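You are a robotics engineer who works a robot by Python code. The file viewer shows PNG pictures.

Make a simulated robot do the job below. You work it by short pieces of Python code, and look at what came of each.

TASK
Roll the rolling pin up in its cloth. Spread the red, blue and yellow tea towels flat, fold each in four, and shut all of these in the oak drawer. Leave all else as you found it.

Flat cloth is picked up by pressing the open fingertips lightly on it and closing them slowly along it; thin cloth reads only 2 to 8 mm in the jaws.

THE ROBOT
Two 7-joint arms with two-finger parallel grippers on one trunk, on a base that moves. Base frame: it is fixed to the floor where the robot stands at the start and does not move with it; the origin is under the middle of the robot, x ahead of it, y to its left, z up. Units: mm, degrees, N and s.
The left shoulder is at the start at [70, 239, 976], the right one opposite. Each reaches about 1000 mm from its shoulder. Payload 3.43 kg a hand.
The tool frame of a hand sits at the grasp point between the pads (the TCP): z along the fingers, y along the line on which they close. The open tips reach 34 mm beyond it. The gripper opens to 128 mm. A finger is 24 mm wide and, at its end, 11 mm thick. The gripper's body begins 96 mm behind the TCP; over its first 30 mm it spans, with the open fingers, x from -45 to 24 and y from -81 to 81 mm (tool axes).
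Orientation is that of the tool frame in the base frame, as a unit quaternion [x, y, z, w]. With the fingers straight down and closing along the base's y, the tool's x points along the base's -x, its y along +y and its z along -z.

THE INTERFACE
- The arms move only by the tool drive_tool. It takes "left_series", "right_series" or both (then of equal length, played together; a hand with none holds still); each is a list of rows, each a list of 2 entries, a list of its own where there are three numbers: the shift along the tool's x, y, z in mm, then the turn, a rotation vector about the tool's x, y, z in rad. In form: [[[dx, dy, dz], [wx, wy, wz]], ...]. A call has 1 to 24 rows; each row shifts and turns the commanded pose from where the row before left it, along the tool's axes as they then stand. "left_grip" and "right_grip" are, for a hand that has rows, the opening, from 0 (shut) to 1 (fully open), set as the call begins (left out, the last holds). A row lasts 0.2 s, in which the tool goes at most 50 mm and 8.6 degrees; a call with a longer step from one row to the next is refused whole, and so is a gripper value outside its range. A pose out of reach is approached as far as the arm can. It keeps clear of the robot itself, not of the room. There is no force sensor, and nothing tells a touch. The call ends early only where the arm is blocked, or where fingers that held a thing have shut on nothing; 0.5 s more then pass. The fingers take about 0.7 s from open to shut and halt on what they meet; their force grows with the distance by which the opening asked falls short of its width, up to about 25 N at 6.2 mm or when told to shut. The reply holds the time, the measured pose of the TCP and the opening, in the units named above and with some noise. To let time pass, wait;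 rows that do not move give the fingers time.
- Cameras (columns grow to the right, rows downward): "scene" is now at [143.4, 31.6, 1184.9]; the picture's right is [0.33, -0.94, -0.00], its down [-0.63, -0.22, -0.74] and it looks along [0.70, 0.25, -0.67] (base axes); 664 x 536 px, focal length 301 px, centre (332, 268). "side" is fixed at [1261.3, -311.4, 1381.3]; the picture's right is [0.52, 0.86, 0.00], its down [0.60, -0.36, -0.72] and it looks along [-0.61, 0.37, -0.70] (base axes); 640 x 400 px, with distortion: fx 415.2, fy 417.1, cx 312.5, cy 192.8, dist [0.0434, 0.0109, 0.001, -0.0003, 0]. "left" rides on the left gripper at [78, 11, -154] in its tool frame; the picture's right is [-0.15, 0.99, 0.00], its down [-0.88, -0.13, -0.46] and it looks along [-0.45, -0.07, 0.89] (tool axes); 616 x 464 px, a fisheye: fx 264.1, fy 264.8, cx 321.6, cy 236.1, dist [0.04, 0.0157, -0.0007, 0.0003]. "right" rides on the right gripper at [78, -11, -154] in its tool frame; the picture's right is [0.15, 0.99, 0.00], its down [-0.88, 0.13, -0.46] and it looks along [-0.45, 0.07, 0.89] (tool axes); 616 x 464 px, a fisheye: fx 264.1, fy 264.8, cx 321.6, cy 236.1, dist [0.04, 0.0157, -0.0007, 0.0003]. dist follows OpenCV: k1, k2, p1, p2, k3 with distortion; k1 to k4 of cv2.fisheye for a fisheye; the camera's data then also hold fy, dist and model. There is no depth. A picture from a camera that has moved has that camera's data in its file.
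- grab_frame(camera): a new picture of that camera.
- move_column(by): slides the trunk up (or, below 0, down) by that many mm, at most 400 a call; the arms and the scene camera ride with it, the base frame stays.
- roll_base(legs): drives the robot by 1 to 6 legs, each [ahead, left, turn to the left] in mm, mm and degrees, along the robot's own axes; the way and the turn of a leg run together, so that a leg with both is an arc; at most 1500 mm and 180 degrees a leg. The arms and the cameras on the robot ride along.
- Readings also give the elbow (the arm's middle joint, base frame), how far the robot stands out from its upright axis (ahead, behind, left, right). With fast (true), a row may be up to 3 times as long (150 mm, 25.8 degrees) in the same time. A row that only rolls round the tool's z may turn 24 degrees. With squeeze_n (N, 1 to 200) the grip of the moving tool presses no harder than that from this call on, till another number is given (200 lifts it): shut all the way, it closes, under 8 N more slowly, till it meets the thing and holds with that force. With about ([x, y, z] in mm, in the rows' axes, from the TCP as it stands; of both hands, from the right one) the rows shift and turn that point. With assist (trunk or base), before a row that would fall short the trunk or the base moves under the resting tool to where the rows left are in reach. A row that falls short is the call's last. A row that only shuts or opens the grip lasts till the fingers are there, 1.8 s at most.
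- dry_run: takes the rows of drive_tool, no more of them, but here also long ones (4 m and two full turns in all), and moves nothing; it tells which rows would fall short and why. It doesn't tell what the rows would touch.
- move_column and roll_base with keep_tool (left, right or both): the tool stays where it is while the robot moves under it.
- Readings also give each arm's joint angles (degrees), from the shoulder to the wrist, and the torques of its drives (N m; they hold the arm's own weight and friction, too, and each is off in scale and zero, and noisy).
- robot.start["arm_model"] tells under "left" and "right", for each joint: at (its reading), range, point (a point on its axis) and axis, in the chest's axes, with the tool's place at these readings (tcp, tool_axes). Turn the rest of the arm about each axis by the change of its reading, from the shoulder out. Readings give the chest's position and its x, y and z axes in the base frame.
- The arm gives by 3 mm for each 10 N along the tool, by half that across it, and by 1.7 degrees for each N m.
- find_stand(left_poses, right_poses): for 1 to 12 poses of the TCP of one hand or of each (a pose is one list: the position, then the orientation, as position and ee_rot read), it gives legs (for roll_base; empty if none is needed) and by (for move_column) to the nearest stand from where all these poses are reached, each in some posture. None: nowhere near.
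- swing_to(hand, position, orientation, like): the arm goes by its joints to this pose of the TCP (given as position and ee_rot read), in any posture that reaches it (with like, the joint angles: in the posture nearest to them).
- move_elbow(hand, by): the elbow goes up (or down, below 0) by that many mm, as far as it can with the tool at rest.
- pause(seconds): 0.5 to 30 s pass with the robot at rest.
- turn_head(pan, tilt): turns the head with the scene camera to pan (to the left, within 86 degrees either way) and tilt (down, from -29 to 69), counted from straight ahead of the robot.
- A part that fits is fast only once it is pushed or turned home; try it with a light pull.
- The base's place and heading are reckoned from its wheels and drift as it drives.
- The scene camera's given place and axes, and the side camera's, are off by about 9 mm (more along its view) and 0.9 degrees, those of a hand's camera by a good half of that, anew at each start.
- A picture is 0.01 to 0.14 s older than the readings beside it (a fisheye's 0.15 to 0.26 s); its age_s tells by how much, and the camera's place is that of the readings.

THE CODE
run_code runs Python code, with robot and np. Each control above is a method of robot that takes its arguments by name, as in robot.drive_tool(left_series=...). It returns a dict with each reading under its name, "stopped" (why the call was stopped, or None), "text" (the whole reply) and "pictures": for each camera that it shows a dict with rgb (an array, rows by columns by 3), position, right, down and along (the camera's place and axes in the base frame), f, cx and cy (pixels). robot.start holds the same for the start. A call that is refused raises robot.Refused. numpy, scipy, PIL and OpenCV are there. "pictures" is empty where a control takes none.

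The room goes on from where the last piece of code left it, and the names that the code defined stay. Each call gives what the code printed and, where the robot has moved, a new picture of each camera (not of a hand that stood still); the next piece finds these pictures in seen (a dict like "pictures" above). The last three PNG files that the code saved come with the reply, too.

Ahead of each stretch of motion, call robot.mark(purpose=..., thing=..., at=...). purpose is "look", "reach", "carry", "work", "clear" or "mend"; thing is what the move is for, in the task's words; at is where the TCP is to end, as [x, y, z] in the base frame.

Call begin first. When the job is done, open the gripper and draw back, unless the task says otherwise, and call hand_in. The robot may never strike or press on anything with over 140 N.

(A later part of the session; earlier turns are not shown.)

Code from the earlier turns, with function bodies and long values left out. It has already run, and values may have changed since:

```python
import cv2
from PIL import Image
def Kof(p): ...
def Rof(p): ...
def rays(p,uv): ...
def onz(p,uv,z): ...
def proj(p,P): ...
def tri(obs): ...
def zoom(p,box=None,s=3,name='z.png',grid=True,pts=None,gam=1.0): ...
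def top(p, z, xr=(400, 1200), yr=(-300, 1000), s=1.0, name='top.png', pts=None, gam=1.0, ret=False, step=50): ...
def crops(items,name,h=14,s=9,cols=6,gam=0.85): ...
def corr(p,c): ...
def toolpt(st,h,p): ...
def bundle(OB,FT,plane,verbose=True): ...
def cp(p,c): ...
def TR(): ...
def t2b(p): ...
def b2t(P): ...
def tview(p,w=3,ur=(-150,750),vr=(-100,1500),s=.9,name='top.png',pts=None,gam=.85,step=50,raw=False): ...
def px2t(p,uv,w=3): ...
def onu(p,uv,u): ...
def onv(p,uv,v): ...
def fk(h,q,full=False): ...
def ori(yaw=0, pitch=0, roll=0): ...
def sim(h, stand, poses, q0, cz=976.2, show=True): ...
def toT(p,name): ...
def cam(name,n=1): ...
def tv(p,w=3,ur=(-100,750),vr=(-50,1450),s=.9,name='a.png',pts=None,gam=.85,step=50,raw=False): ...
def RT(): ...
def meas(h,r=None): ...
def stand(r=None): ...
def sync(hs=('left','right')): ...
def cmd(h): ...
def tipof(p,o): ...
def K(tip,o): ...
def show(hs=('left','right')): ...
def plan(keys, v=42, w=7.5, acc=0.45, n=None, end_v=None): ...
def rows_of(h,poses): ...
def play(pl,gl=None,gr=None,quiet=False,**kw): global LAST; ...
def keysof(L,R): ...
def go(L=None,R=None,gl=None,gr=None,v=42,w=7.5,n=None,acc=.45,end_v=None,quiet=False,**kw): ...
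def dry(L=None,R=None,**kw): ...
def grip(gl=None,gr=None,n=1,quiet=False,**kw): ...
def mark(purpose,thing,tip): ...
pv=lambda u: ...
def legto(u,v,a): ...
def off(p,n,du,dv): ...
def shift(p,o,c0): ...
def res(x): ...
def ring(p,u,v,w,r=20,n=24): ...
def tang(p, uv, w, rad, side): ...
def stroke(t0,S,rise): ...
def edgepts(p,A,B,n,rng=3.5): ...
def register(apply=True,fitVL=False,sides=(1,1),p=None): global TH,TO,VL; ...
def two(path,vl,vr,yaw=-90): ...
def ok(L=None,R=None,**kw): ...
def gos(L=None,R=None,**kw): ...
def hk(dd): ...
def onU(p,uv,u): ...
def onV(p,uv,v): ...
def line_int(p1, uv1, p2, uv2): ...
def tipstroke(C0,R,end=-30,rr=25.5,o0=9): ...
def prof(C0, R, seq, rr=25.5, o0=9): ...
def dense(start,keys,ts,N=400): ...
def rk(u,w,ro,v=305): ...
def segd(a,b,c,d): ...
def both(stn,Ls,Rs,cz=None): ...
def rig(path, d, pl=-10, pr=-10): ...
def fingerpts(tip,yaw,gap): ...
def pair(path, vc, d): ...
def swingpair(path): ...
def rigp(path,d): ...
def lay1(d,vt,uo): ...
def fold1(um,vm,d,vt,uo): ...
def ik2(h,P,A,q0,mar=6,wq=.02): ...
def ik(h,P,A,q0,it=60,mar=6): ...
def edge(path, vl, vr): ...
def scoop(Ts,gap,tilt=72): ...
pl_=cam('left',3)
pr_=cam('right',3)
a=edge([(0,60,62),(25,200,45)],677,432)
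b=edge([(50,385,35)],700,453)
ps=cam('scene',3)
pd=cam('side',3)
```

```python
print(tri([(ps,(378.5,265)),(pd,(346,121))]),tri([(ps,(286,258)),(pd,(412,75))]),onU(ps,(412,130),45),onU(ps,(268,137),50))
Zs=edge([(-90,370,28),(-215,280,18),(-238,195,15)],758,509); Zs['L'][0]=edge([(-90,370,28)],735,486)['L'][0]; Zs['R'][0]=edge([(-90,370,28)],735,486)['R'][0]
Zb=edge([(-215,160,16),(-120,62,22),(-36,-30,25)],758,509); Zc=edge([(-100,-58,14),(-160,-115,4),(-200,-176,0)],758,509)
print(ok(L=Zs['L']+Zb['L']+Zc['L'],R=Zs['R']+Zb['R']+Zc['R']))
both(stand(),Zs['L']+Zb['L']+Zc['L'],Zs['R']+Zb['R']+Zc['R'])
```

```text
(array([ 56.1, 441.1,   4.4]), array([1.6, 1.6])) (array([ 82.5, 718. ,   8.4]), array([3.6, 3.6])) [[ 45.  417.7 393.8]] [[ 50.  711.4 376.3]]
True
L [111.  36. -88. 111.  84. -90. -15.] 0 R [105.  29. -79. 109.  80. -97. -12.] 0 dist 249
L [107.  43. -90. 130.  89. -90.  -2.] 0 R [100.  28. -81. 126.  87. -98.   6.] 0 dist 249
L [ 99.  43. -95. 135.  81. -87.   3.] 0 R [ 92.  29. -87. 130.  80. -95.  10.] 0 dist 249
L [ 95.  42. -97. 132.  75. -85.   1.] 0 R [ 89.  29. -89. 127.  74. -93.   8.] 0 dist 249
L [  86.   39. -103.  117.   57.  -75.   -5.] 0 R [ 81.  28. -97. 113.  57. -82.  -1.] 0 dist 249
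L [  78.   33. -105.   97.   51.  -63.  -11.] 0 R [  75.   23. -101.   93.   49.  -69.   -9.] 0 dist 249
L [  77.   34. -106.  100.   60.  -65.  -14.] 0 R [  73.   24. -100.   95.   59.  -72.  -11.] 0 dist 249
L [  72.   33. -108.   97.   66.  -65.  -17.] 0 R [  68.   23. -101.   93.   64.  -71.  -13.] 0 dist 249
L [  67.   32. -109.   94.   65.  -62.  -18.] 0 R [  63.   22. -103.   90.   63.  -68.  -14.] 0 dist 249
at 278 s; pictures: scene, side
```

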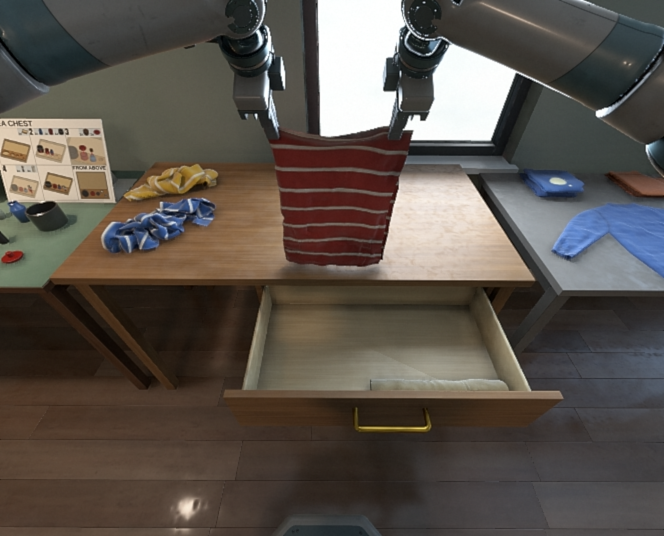

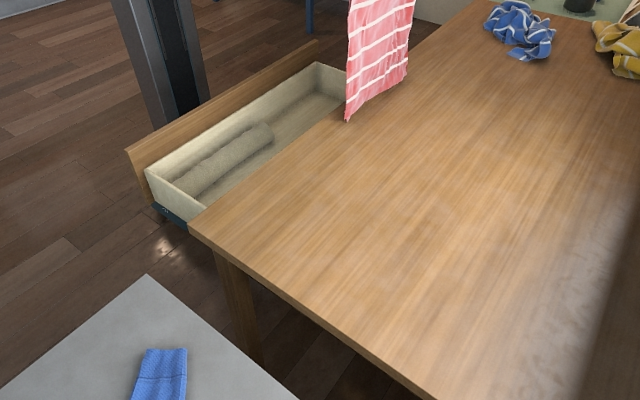

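```python
a=edge([(-70,385,28)],730,481); b=edge([(-205,305,18),(-240,202,15)],757,508)
gos(L=a['L']+b['L'],R=a['R']+b['R'],v=34,acc=.25)
ps=cam('scene',3); pd=cam('side',3); pl_=cam('left',2); pr_=cam('right',2)
```

```text
15 rows
left tip [-238.7  759.2  200.9] err [ 1.3  2.2 -1.1] [ 0.  -0.1 -0.2] gap 2.8 q [99, 43, -92, 136, 82, -89, 2] tq [21.75, -1.56, 8.99, 0.15, -0.25, -0.08, 0.14]
right tip [-239.7  508.9  201.8] err [ 0.5  1.1 -0.1] [-0.3  0.3 -0.2] gap 2.8 q [96, 28, -88, 130, 82, -94, 12] tq [24.17, 0.8, 9.57, -1.1, -0.43, 0.19, -0.06]
stand [-734.2  589.3   -0.1] chest [-191.5, 30.7, 1219.3] t 282.2
at 282 s; pictures: scene, right, left, side
```

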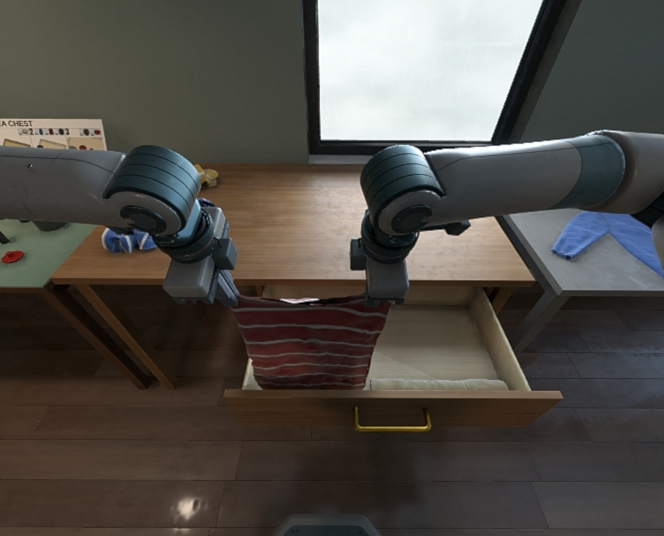

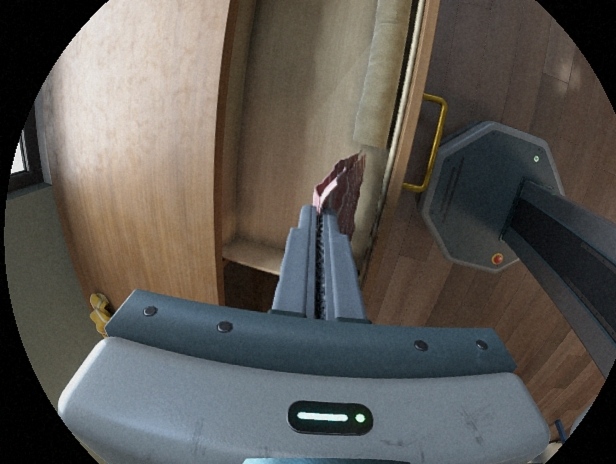

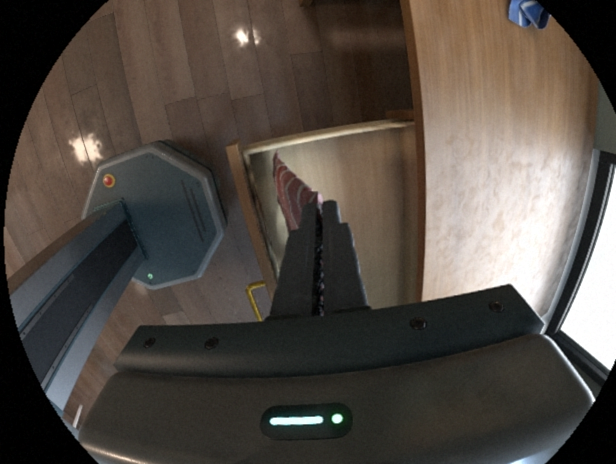

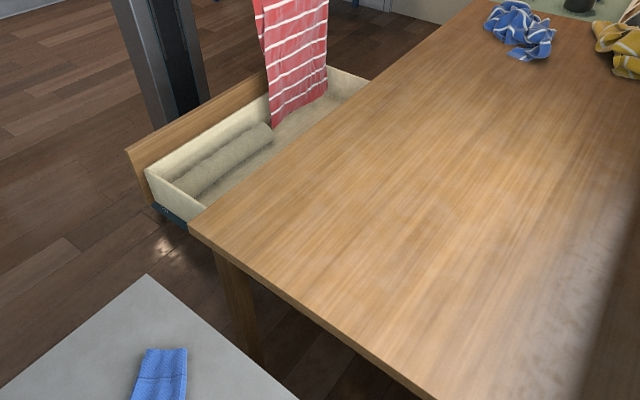

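```python
gos(**edge([(-236,181,15),(-212,157,16),(-120,64,21),(-40,-22,24)],758,509),v=32,acc=.4)
ps=cam('scene',3); pd=cam('side',3); pl_=cam('left',3); pr_=cam('right',3)
a=tv(pl_,-194,(-300,30),(440,820),2,None); b=tv(pr_,-194,(-300,30),(440,820),2,None)
Image.fromarray(np.hstack([a,b])).save('a.png'); tv(pd,-194,(-300,30),(440,820),2,'b.png')
```

```text
12 rows
left tip [-38.7 759.5 -22.8] err [ 1.3  1.5 -0.8] [-0.   0.1 -0.1] gap 2.8 q [78, 34, -103, 99, 52, -65, -13] tq [26.24, -0.16, 9.79, 2.37, -0.52, 0.03, 0.02]
right tip [-40.4 508.3 -22. ] err [-0.3 -0.5  0.1] [-0.3  0.3 -0.1] gap 2.8 q [76, 24, -101, 95, 51, -71, -8] tq [27.89, 0.81, 10.22, 0.63, -0.71, 0.3, 0.04]
stand [-734.2  589.3   -0.1] chest [-190.5, 31.2, 1219.6] t 285.8
at 286 s; pictures: scene, right, left, side, a.png, b.png
```

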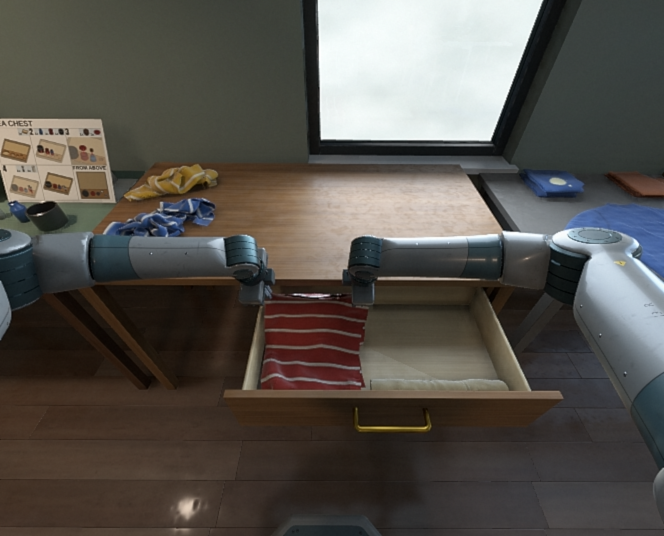

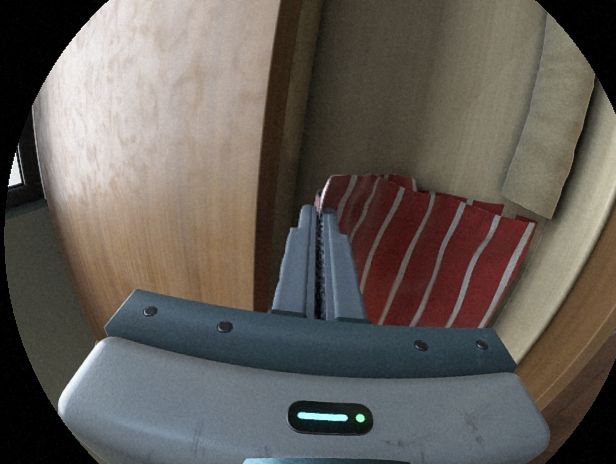

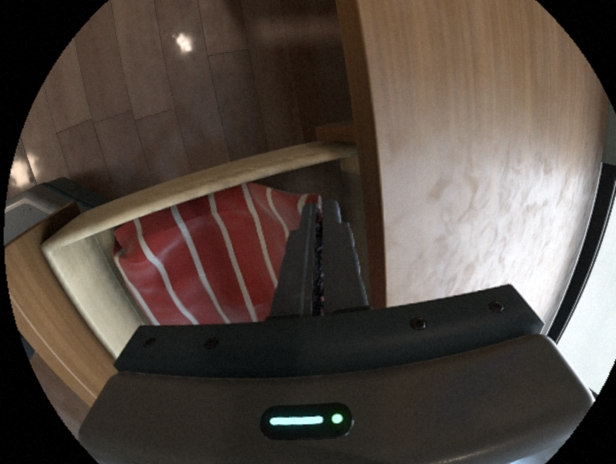

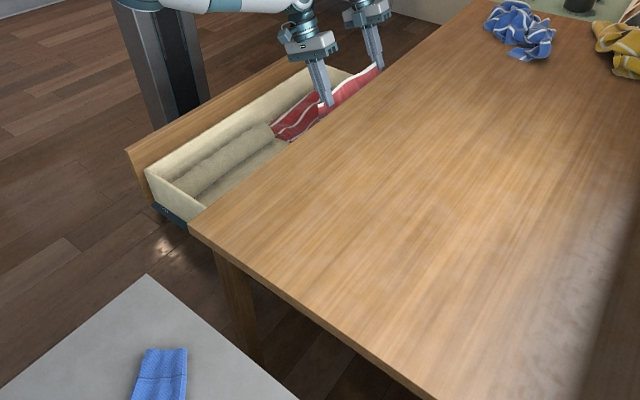

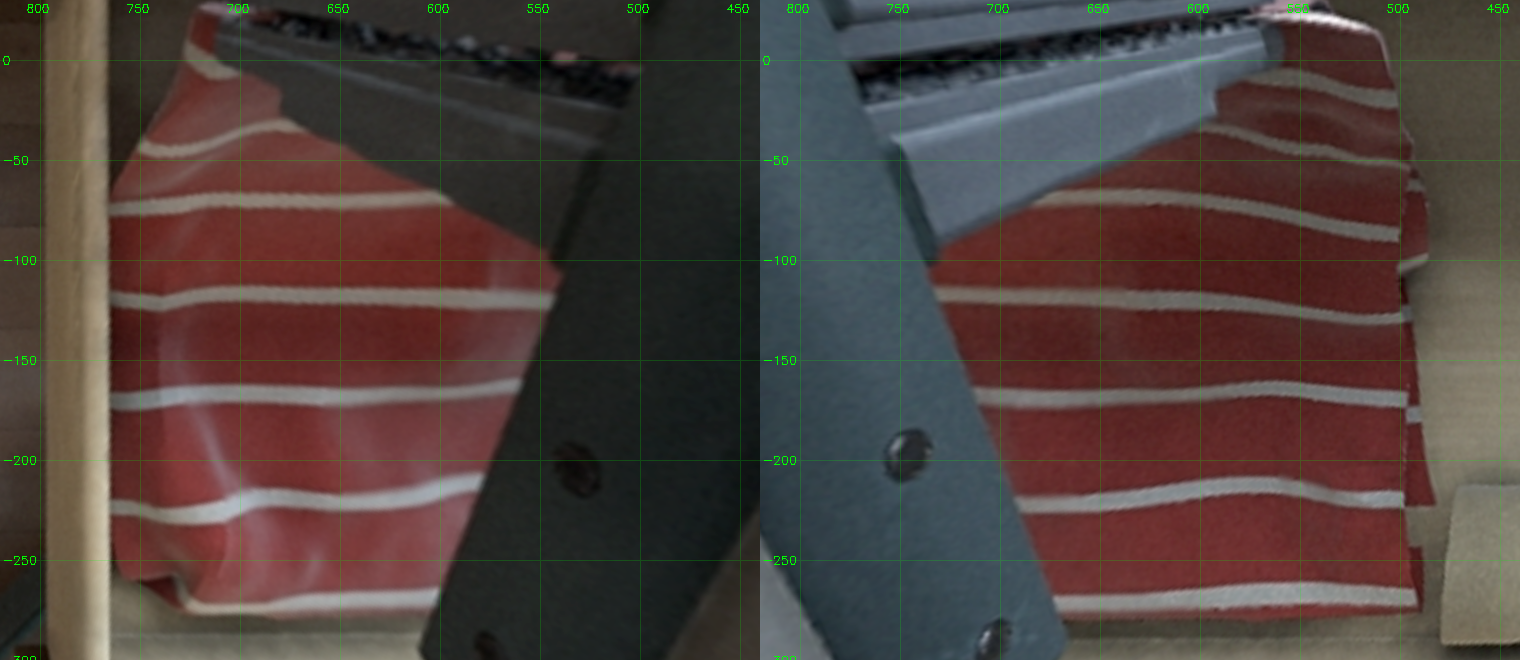

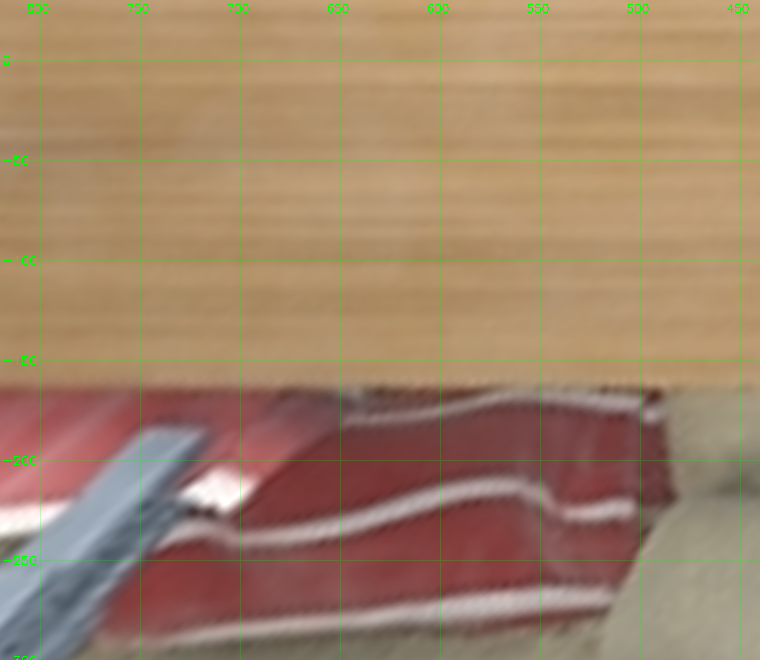

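```python
mark('mend','red tea towel (free edge tucked under)',(-262,758,205))
gos(**edge([(-120,100,20),(-215,200,14),(-262,208,10)],758,509),v=36,acc=.3)
ps=cam('scene',2); pd=cam('side',3); pl_=cam('left',3); pr_=cam('right',3)
zoom(pd,(250,40,350,145),9,'a.png',gam=.8); zoom(pr_,(300,130,400,250),7,'b.png',gam=.6); zoom(pl_,(240,130,340,250),7,'c.png',gam=.6)
```

```text
12 rows
left tip [-260.7  760.3  207.5] err [ 1.3  2.4 -0.5] [-0.1 -0.1 -0.1] gap 2.8 q [100, 43, -91, 135, 89, -89, 2] tq [22.03, -1.24, 9.04, -0.61, -0.06, -0.27, 0.08]
right tip [-262.5  508.6  208.6] err [-0.4 -0.4  0.7] [-0.1  0.1  0.1] gap 2.8 q [96, 29, -87, 130, 88, -93, 11] tq [23.89, 0.88, 9.67, -1.88, -0.2, 0.18, 0.02]
stand [-734.2  589.3   -0.1] chest [-191.6, 30.7, 1216.8] t 288.9
at 289 s; pictures: scene, right, left, side, a.png, b.png, c.png
```

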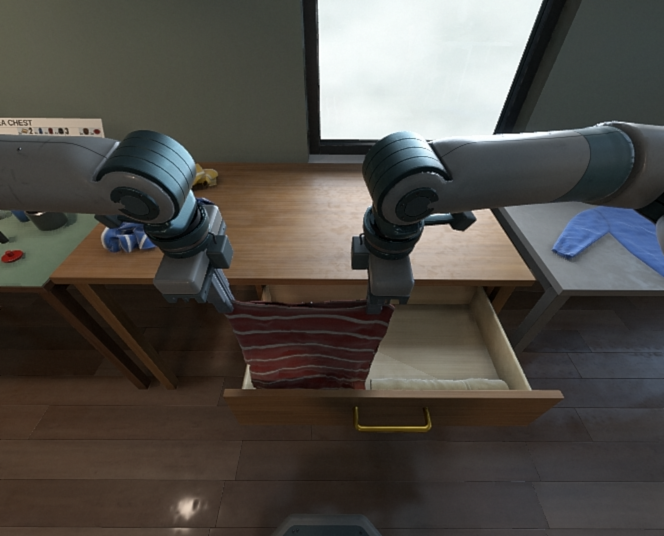

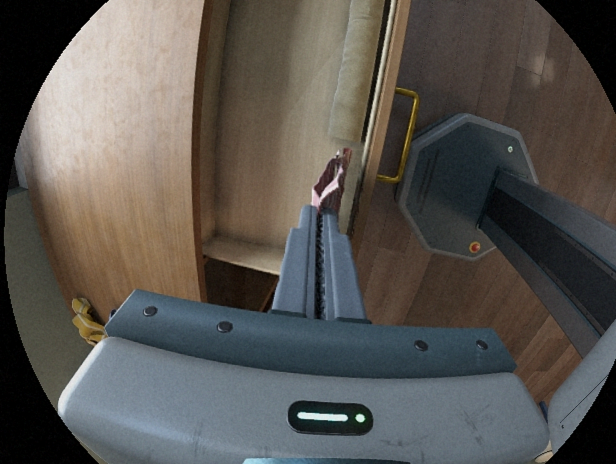

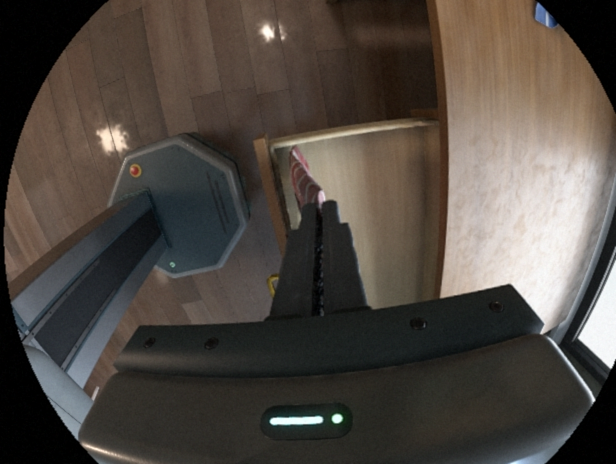

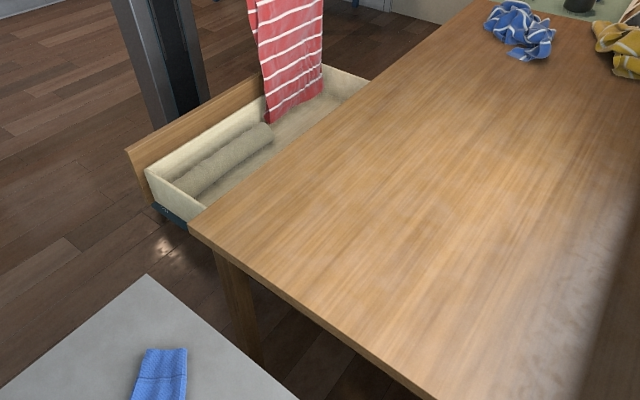

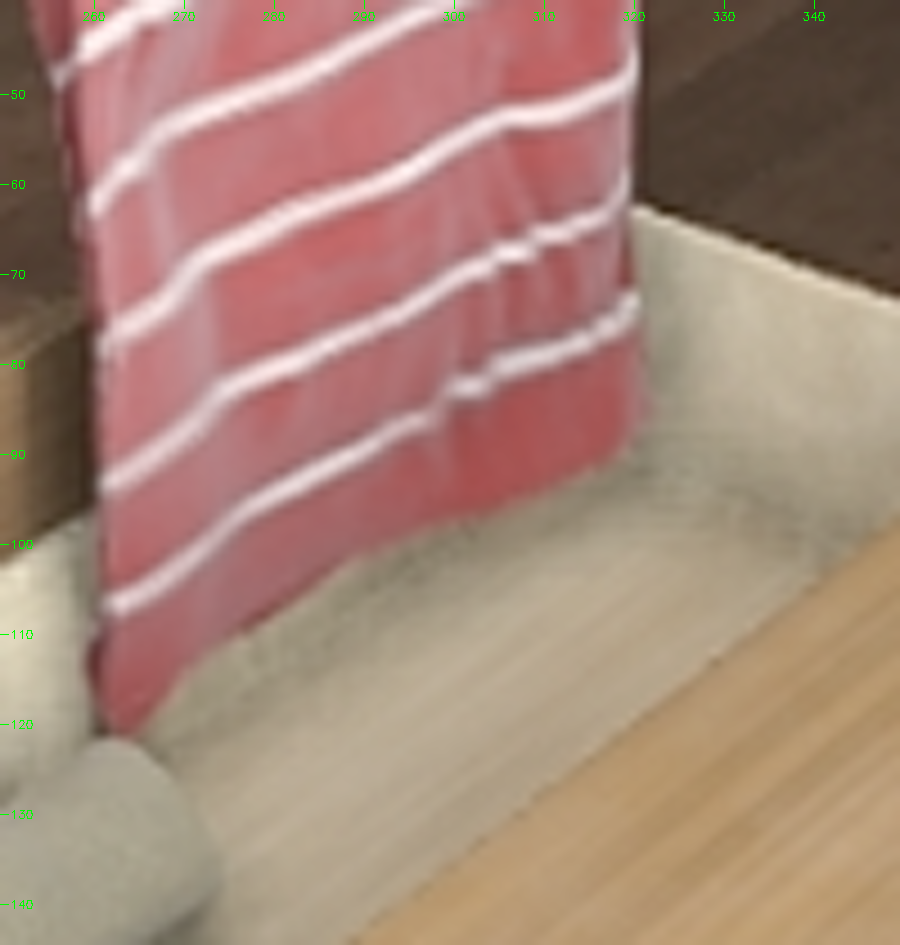

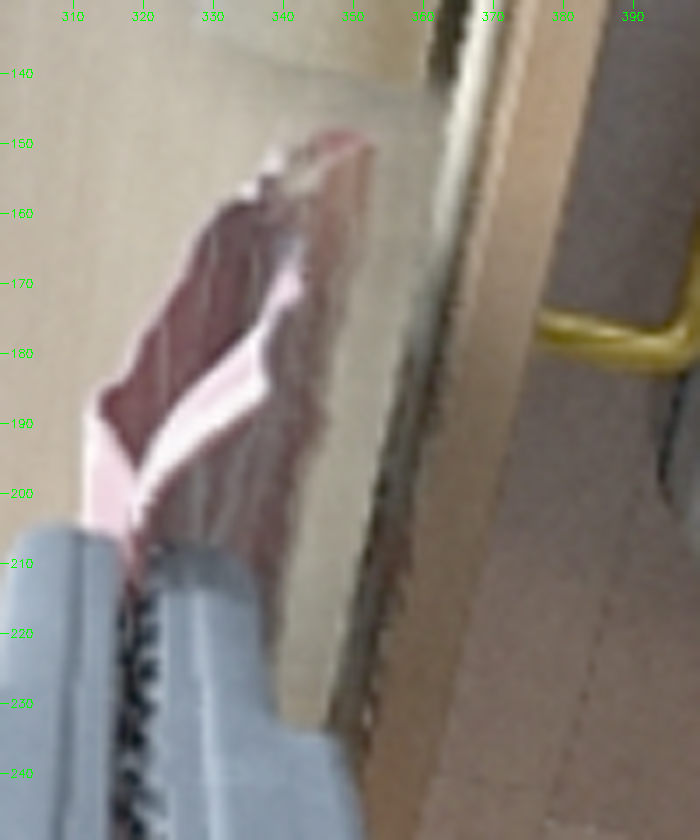

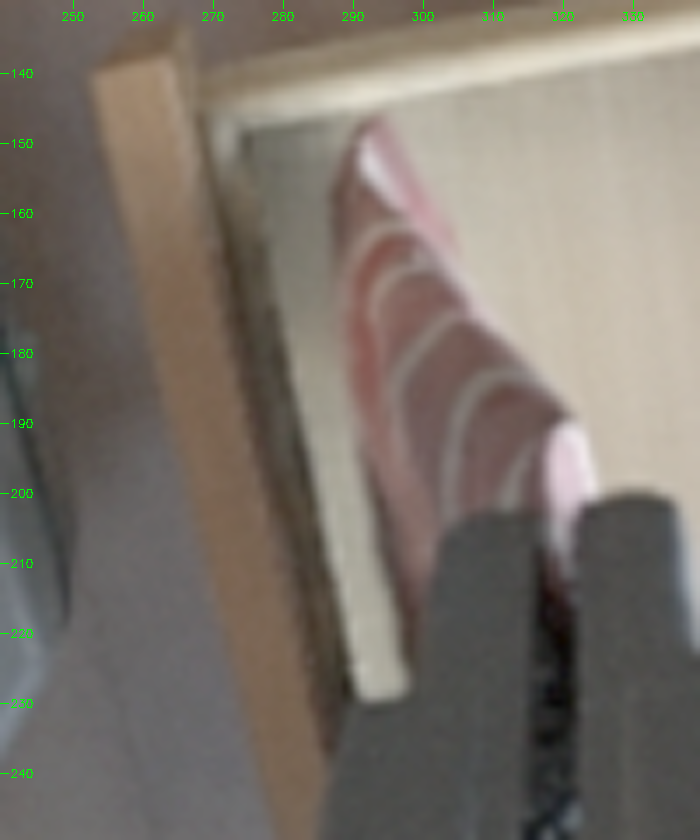

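```python
print(tri([(pr_,(346,148.5)),(pd,(263.5,122))]),tri([(pl_,(293,147)),(pd,(320,89))]))
for uv in[(263.5,122),(270,114),(288,102),(304,97),(319,90)]: print(uv,[onU(pd,uv,u)[0].round(0).tolist() for u in(-265,-255,-245,-235)])
```

```text
(array([-259. ,  487.5, -156.8]), array([6.2, 6.2])) (array([-255.6,  769.4, -178.2]), array([4.4, 4.4]))
(263.5, 122) [[-265.0, 485.0, -160.0], [-255.0, 475.0, -150.0], [-245.0, 465.0, -140.0], [-235.0, 455.0, -130.0]]
(270, 114) [[-265.0, 516.0, -147.0], [-255.0, 506.0, -138.0], [-245.0, 496.0, -128.0], [-235.0, 485.0, -119.0]]
(288, 102) [[-265.0, 603.0, -149.0], [-255.0, 591.0, -139.0], [-245.0, 580.0, -129.0], [-235.0, 568.0, -120.0]]
(304, 97) [[-265.0, 685.0, -171.0], [-255.0, 672.0, -161.0], [-245.0, 660.0, -151.0], [-235.0, 647.0, -141.0]]
(319, 90) [[-265.0, 769.0, -185.0], [-255.0, 755.0, -175.0], [-245.0, 742.0, -165.0], [-235.0, 728.0, -155.0]]
at 289 s; pictures: none, as the robot has not moved
```

```python
mark('work','red tea towel (second fold, into the oak drawer)',(-200,758,-176))
gos(**edge([(-250,188,10),(-185,165,13),(-120,118,18),(-60,55,22),(-28,5,24)],757,508),v=36,acc=.4)
ps=cam('scene',3); pd=cam('side',3); pl_=cam('left',3); pr_=cam('right',3)
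a=tv(pl_,-194,(-300,30),(440,820),2,None); b=tv(pr_,-194,(-300,30),(440,820),2,None)
Image.fromarray(np.hstack([a,b])).save('a.png'); zoom(ps,(240,270,400,400),6,'b.png',gam=.7)
```

```text
11 rows
left tip [-26.5 758.    3.7] err [ 1.6  0.9 -1.3] [ 0.1  0.1 -0. ] gap 2.8 q [80, 34, -101, 98, 55, -66, -15] tq [26.98, 0.84, 10.26, 2.97, -0.51, 0.03, 0.12]
right tip [-28.  506.9   5.3] err [ 0.1 -1.   0.3] [-0.3  0.1 -0.1] gap 2.8 q [79, 24, -100, 95, 54, -71, -10] tq [28.17, 0.53, 10.12, 0.43, -0.86, 0.21, -0.01]
stand [-734.2  589.3   -0.1] chest [-190.5, 31.0, 1219.3] t 291.9
at 292 s; pictures: scene, right, left, side, a.png, b.png
```

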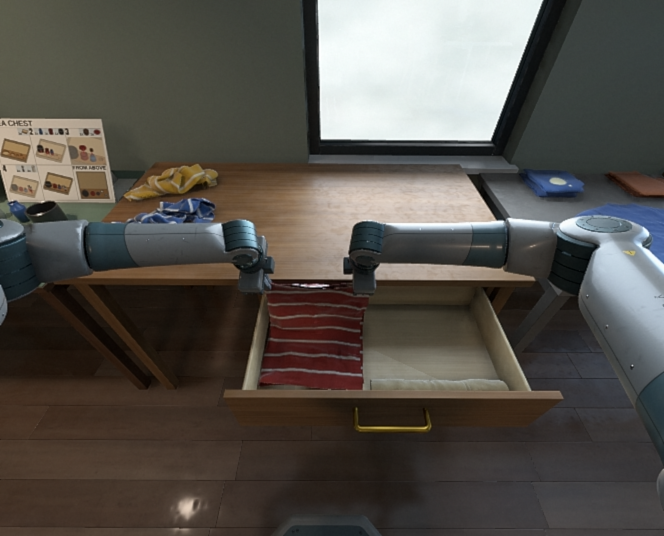

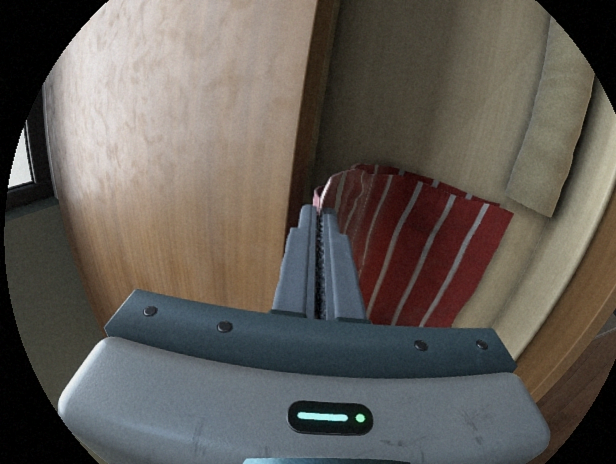

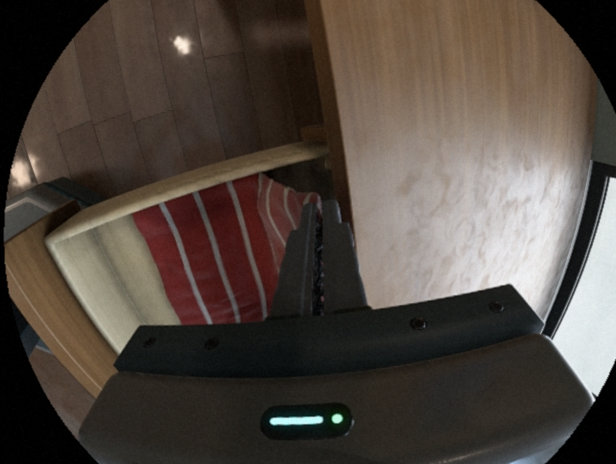

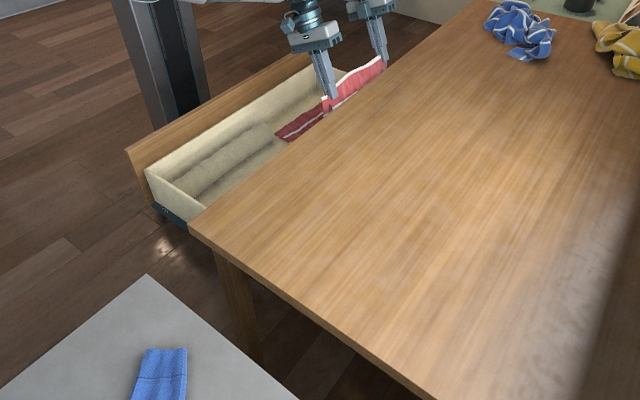

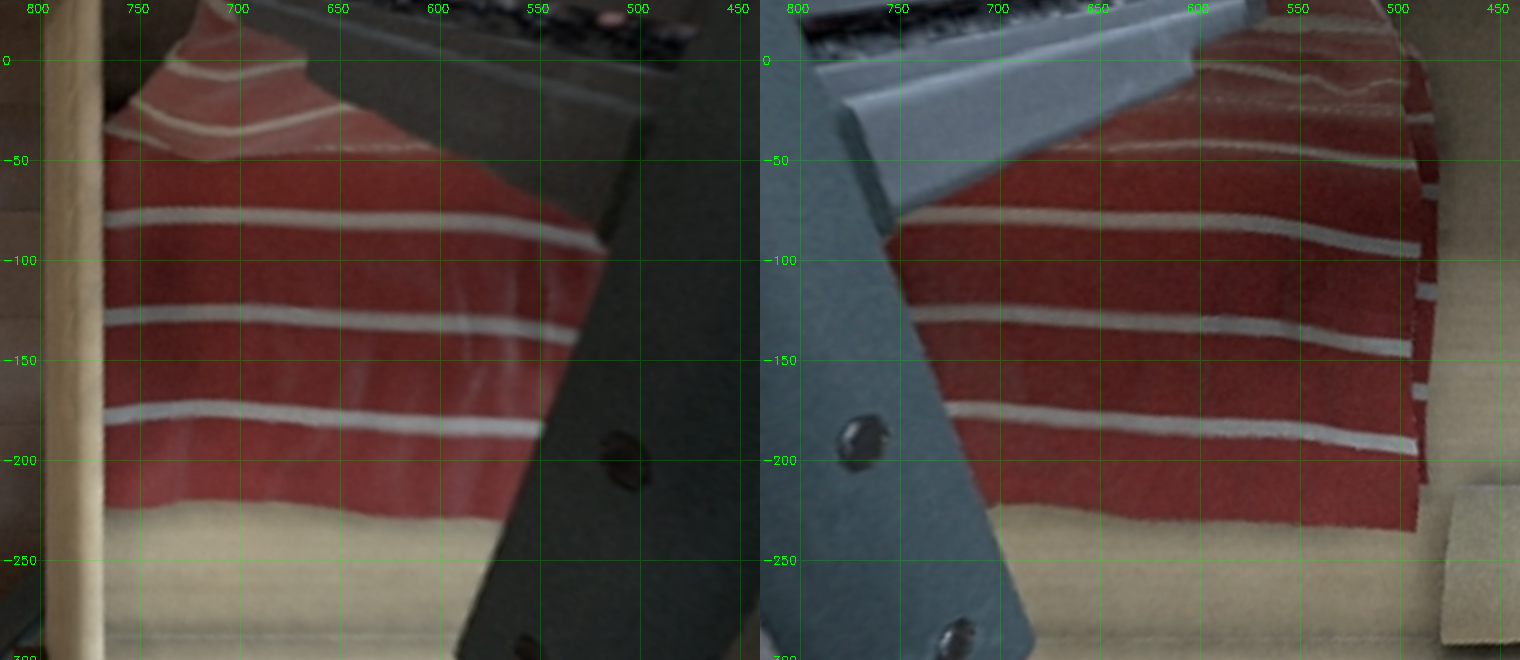

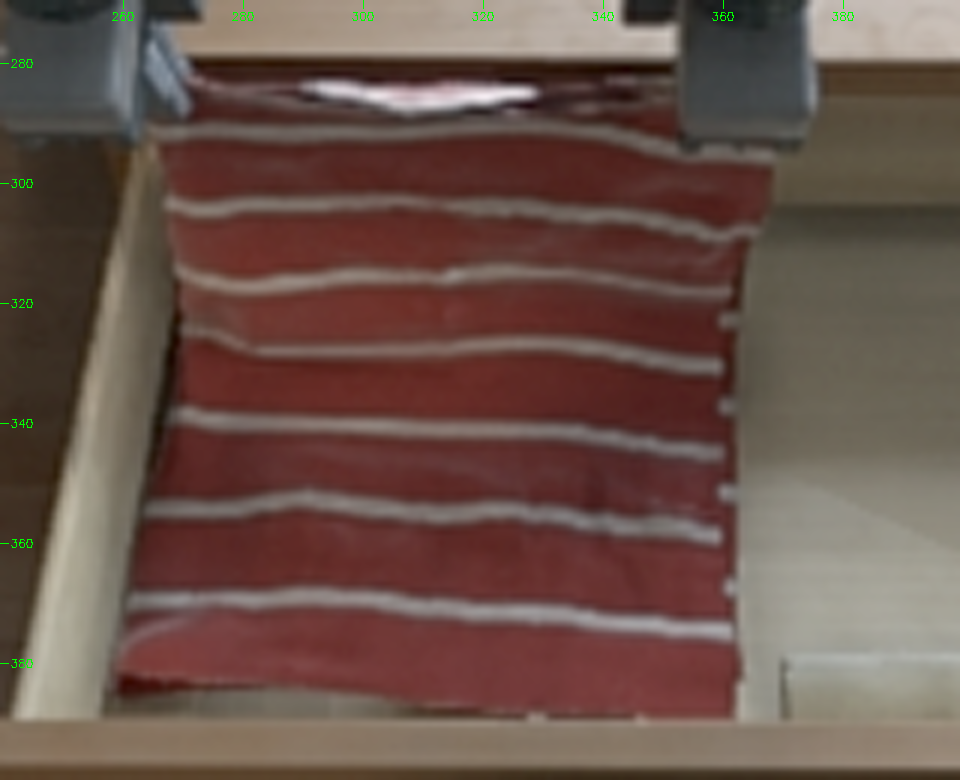

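```python
gos(**edge([(-45,-35,20),(-100,-68,12),(-158,-120,5),(-190,-168,2)],757,508),v=30,acc=.4)
ps=cam('scene',3); pd=cam('side',3); pl_=cam('left',3); pr_=cam('right',3)
a=tv(pl_,-188,(-300,30),(440,820),2,None); b=tv(pr_,-188,(-300,30),(440,820),2,None)
Image.fromarray(np.hstack([a,b])).save('a.png'); zoom(ps,(240,270,400,400),6,'b.png',gam=.7)
```

```text
10 rows
left tip [-189.1  758.1 -168.9] err [ 1.   1.2 -0.9] [-0.2  0.1 -0.1] gap 2.8 q [66, 32, -107, 96, 63, -63, -17] tq [24.12, 1.23, 8.09, 3.89, 0.07, -0.06, 0.02]
right tip [-191.1  506.6 -167.9] err [-1.  -1.3  0.1] [-0.1  0.1 -0.1] gap 2.8 q [65, 23, -104, 92, 62, -68, -12] tq [25.44, 1.41, 8.84, 2.29, -0.13, 0.19, -0.04]
stand [-734.2  589.3   -0.1] chest [-191.2, 30.7, 1219.8] t 295.0
at 295 s; pictures: scene, right, left, side, a.png, b.png
```

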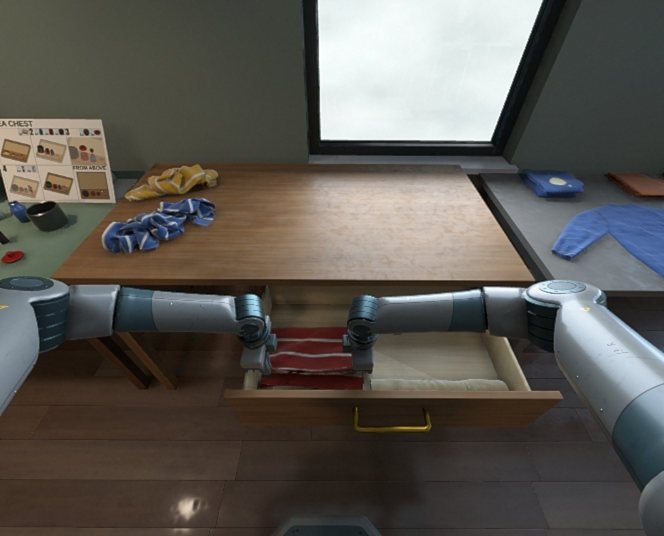

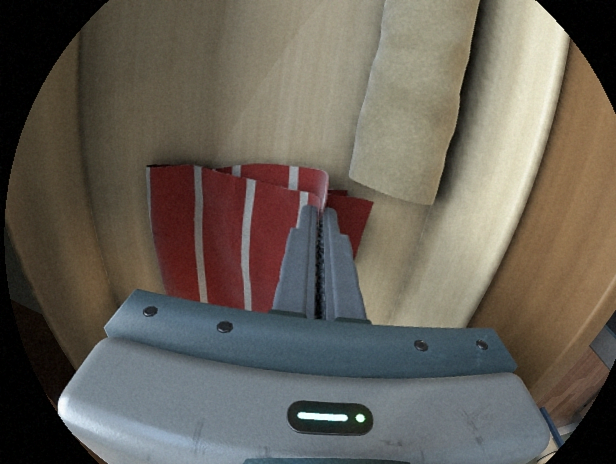

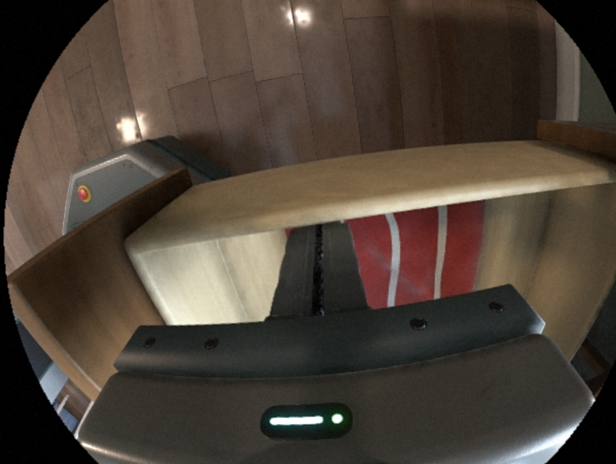

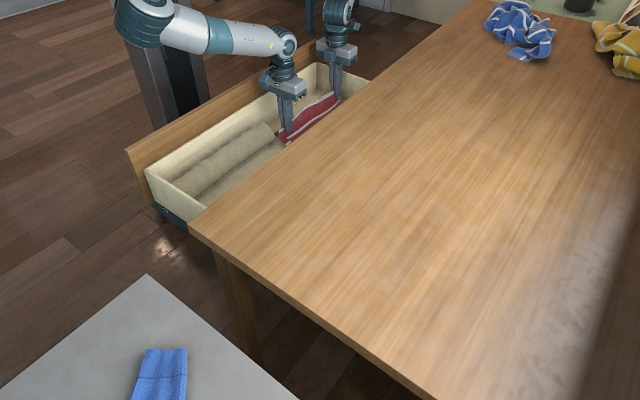

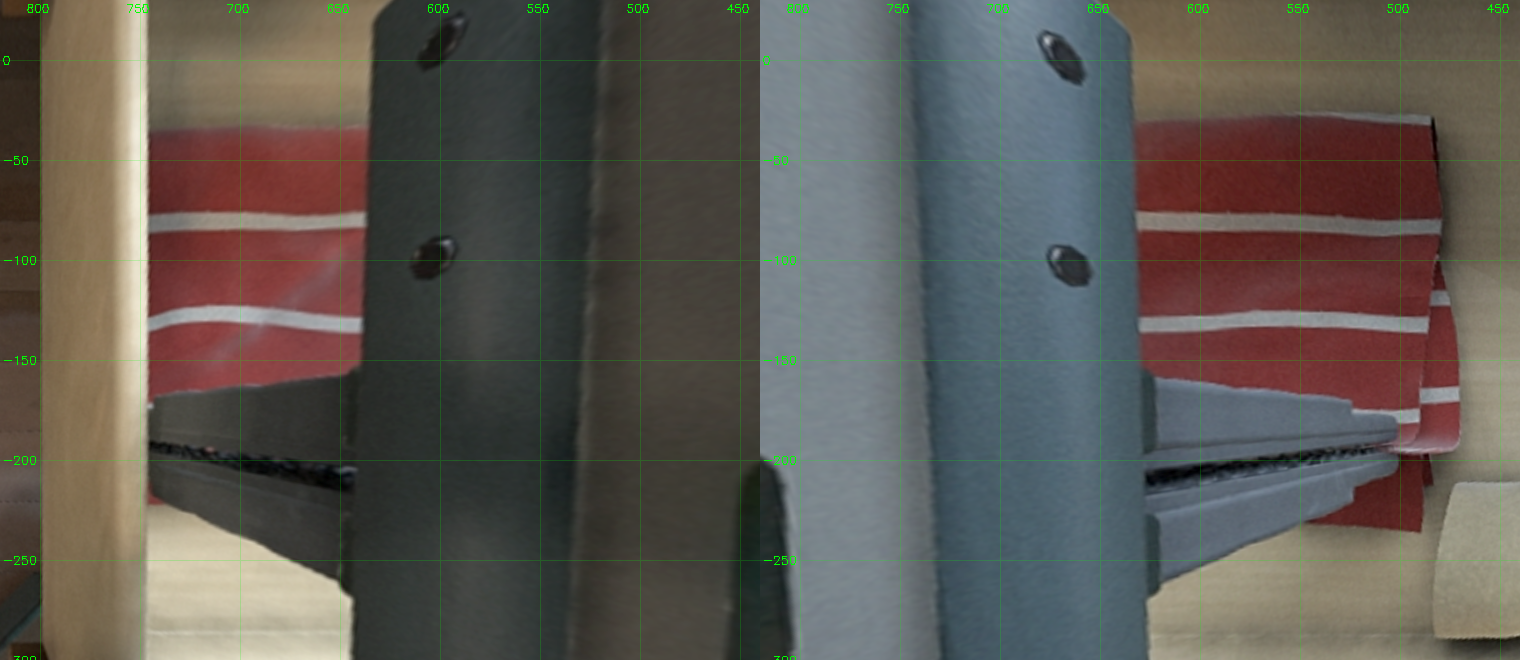

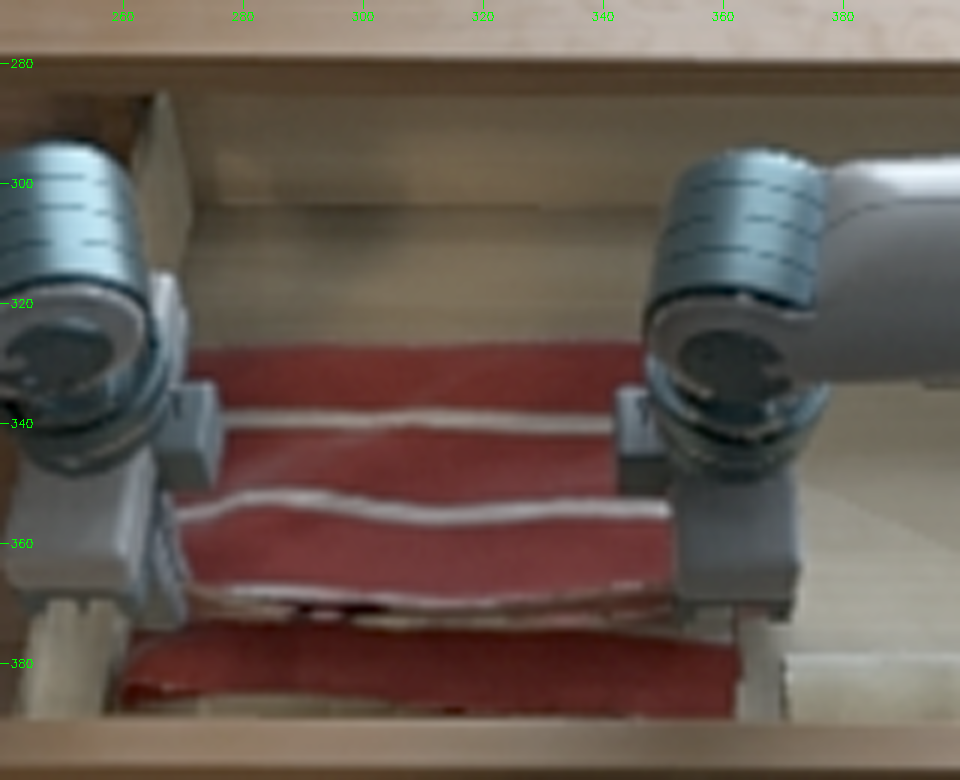

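```python
mark('clear','red tea towel',(-200,758,60))
grip(gl=26,gr=26,squeeze_n=200,quiet=True)
gos(**edge([(-199,-156,1),(-218,-138,0),(-215,-60,0),(-170,60,0)],757,508),v=34)
ps=cam('scene',3); pd=cam('side',3); pl_=cam('left',3); pr_=cam('right',3)
a=tv(pl_,-188,(-300,30),(440,820),2,None); b=tv(pr_,-188,(-300,30),(440,820),2,None)
Image.fromarray(np.hstack([a,b])).save('a.png'); zoom(ps,(240,270,400,400),6,'b.png',gam=.7)
```

```text
9 rows
left tip [-168.4  758.4   59.3] err [ 1.7  1.6 -0.7] [-0.3  0.2 -0. ] gap 25.8 q [86, 38, -98, 109, 83, -81, -18] tq [25.35, -0.87, 9.66, 2.75, -0.1, -0.02, 0.13]
right tip [-170.5  507.6   60.5] err [-0.4 -0.4  0.5] [-0.1  0.1 -0.2] gap 25.8 q [83, 27, -95, 105, 82, -84, -11] tq [26.89, 0.56, 10.72, 1.21, -0.34, 0.39, 0.07]
stand [-734.2  589.3   -0.1] chest [-190.8, 30.8, 1218.7] t 298.1
at 298 s; pictures: scene, right, left, side, a.png, b.png
```

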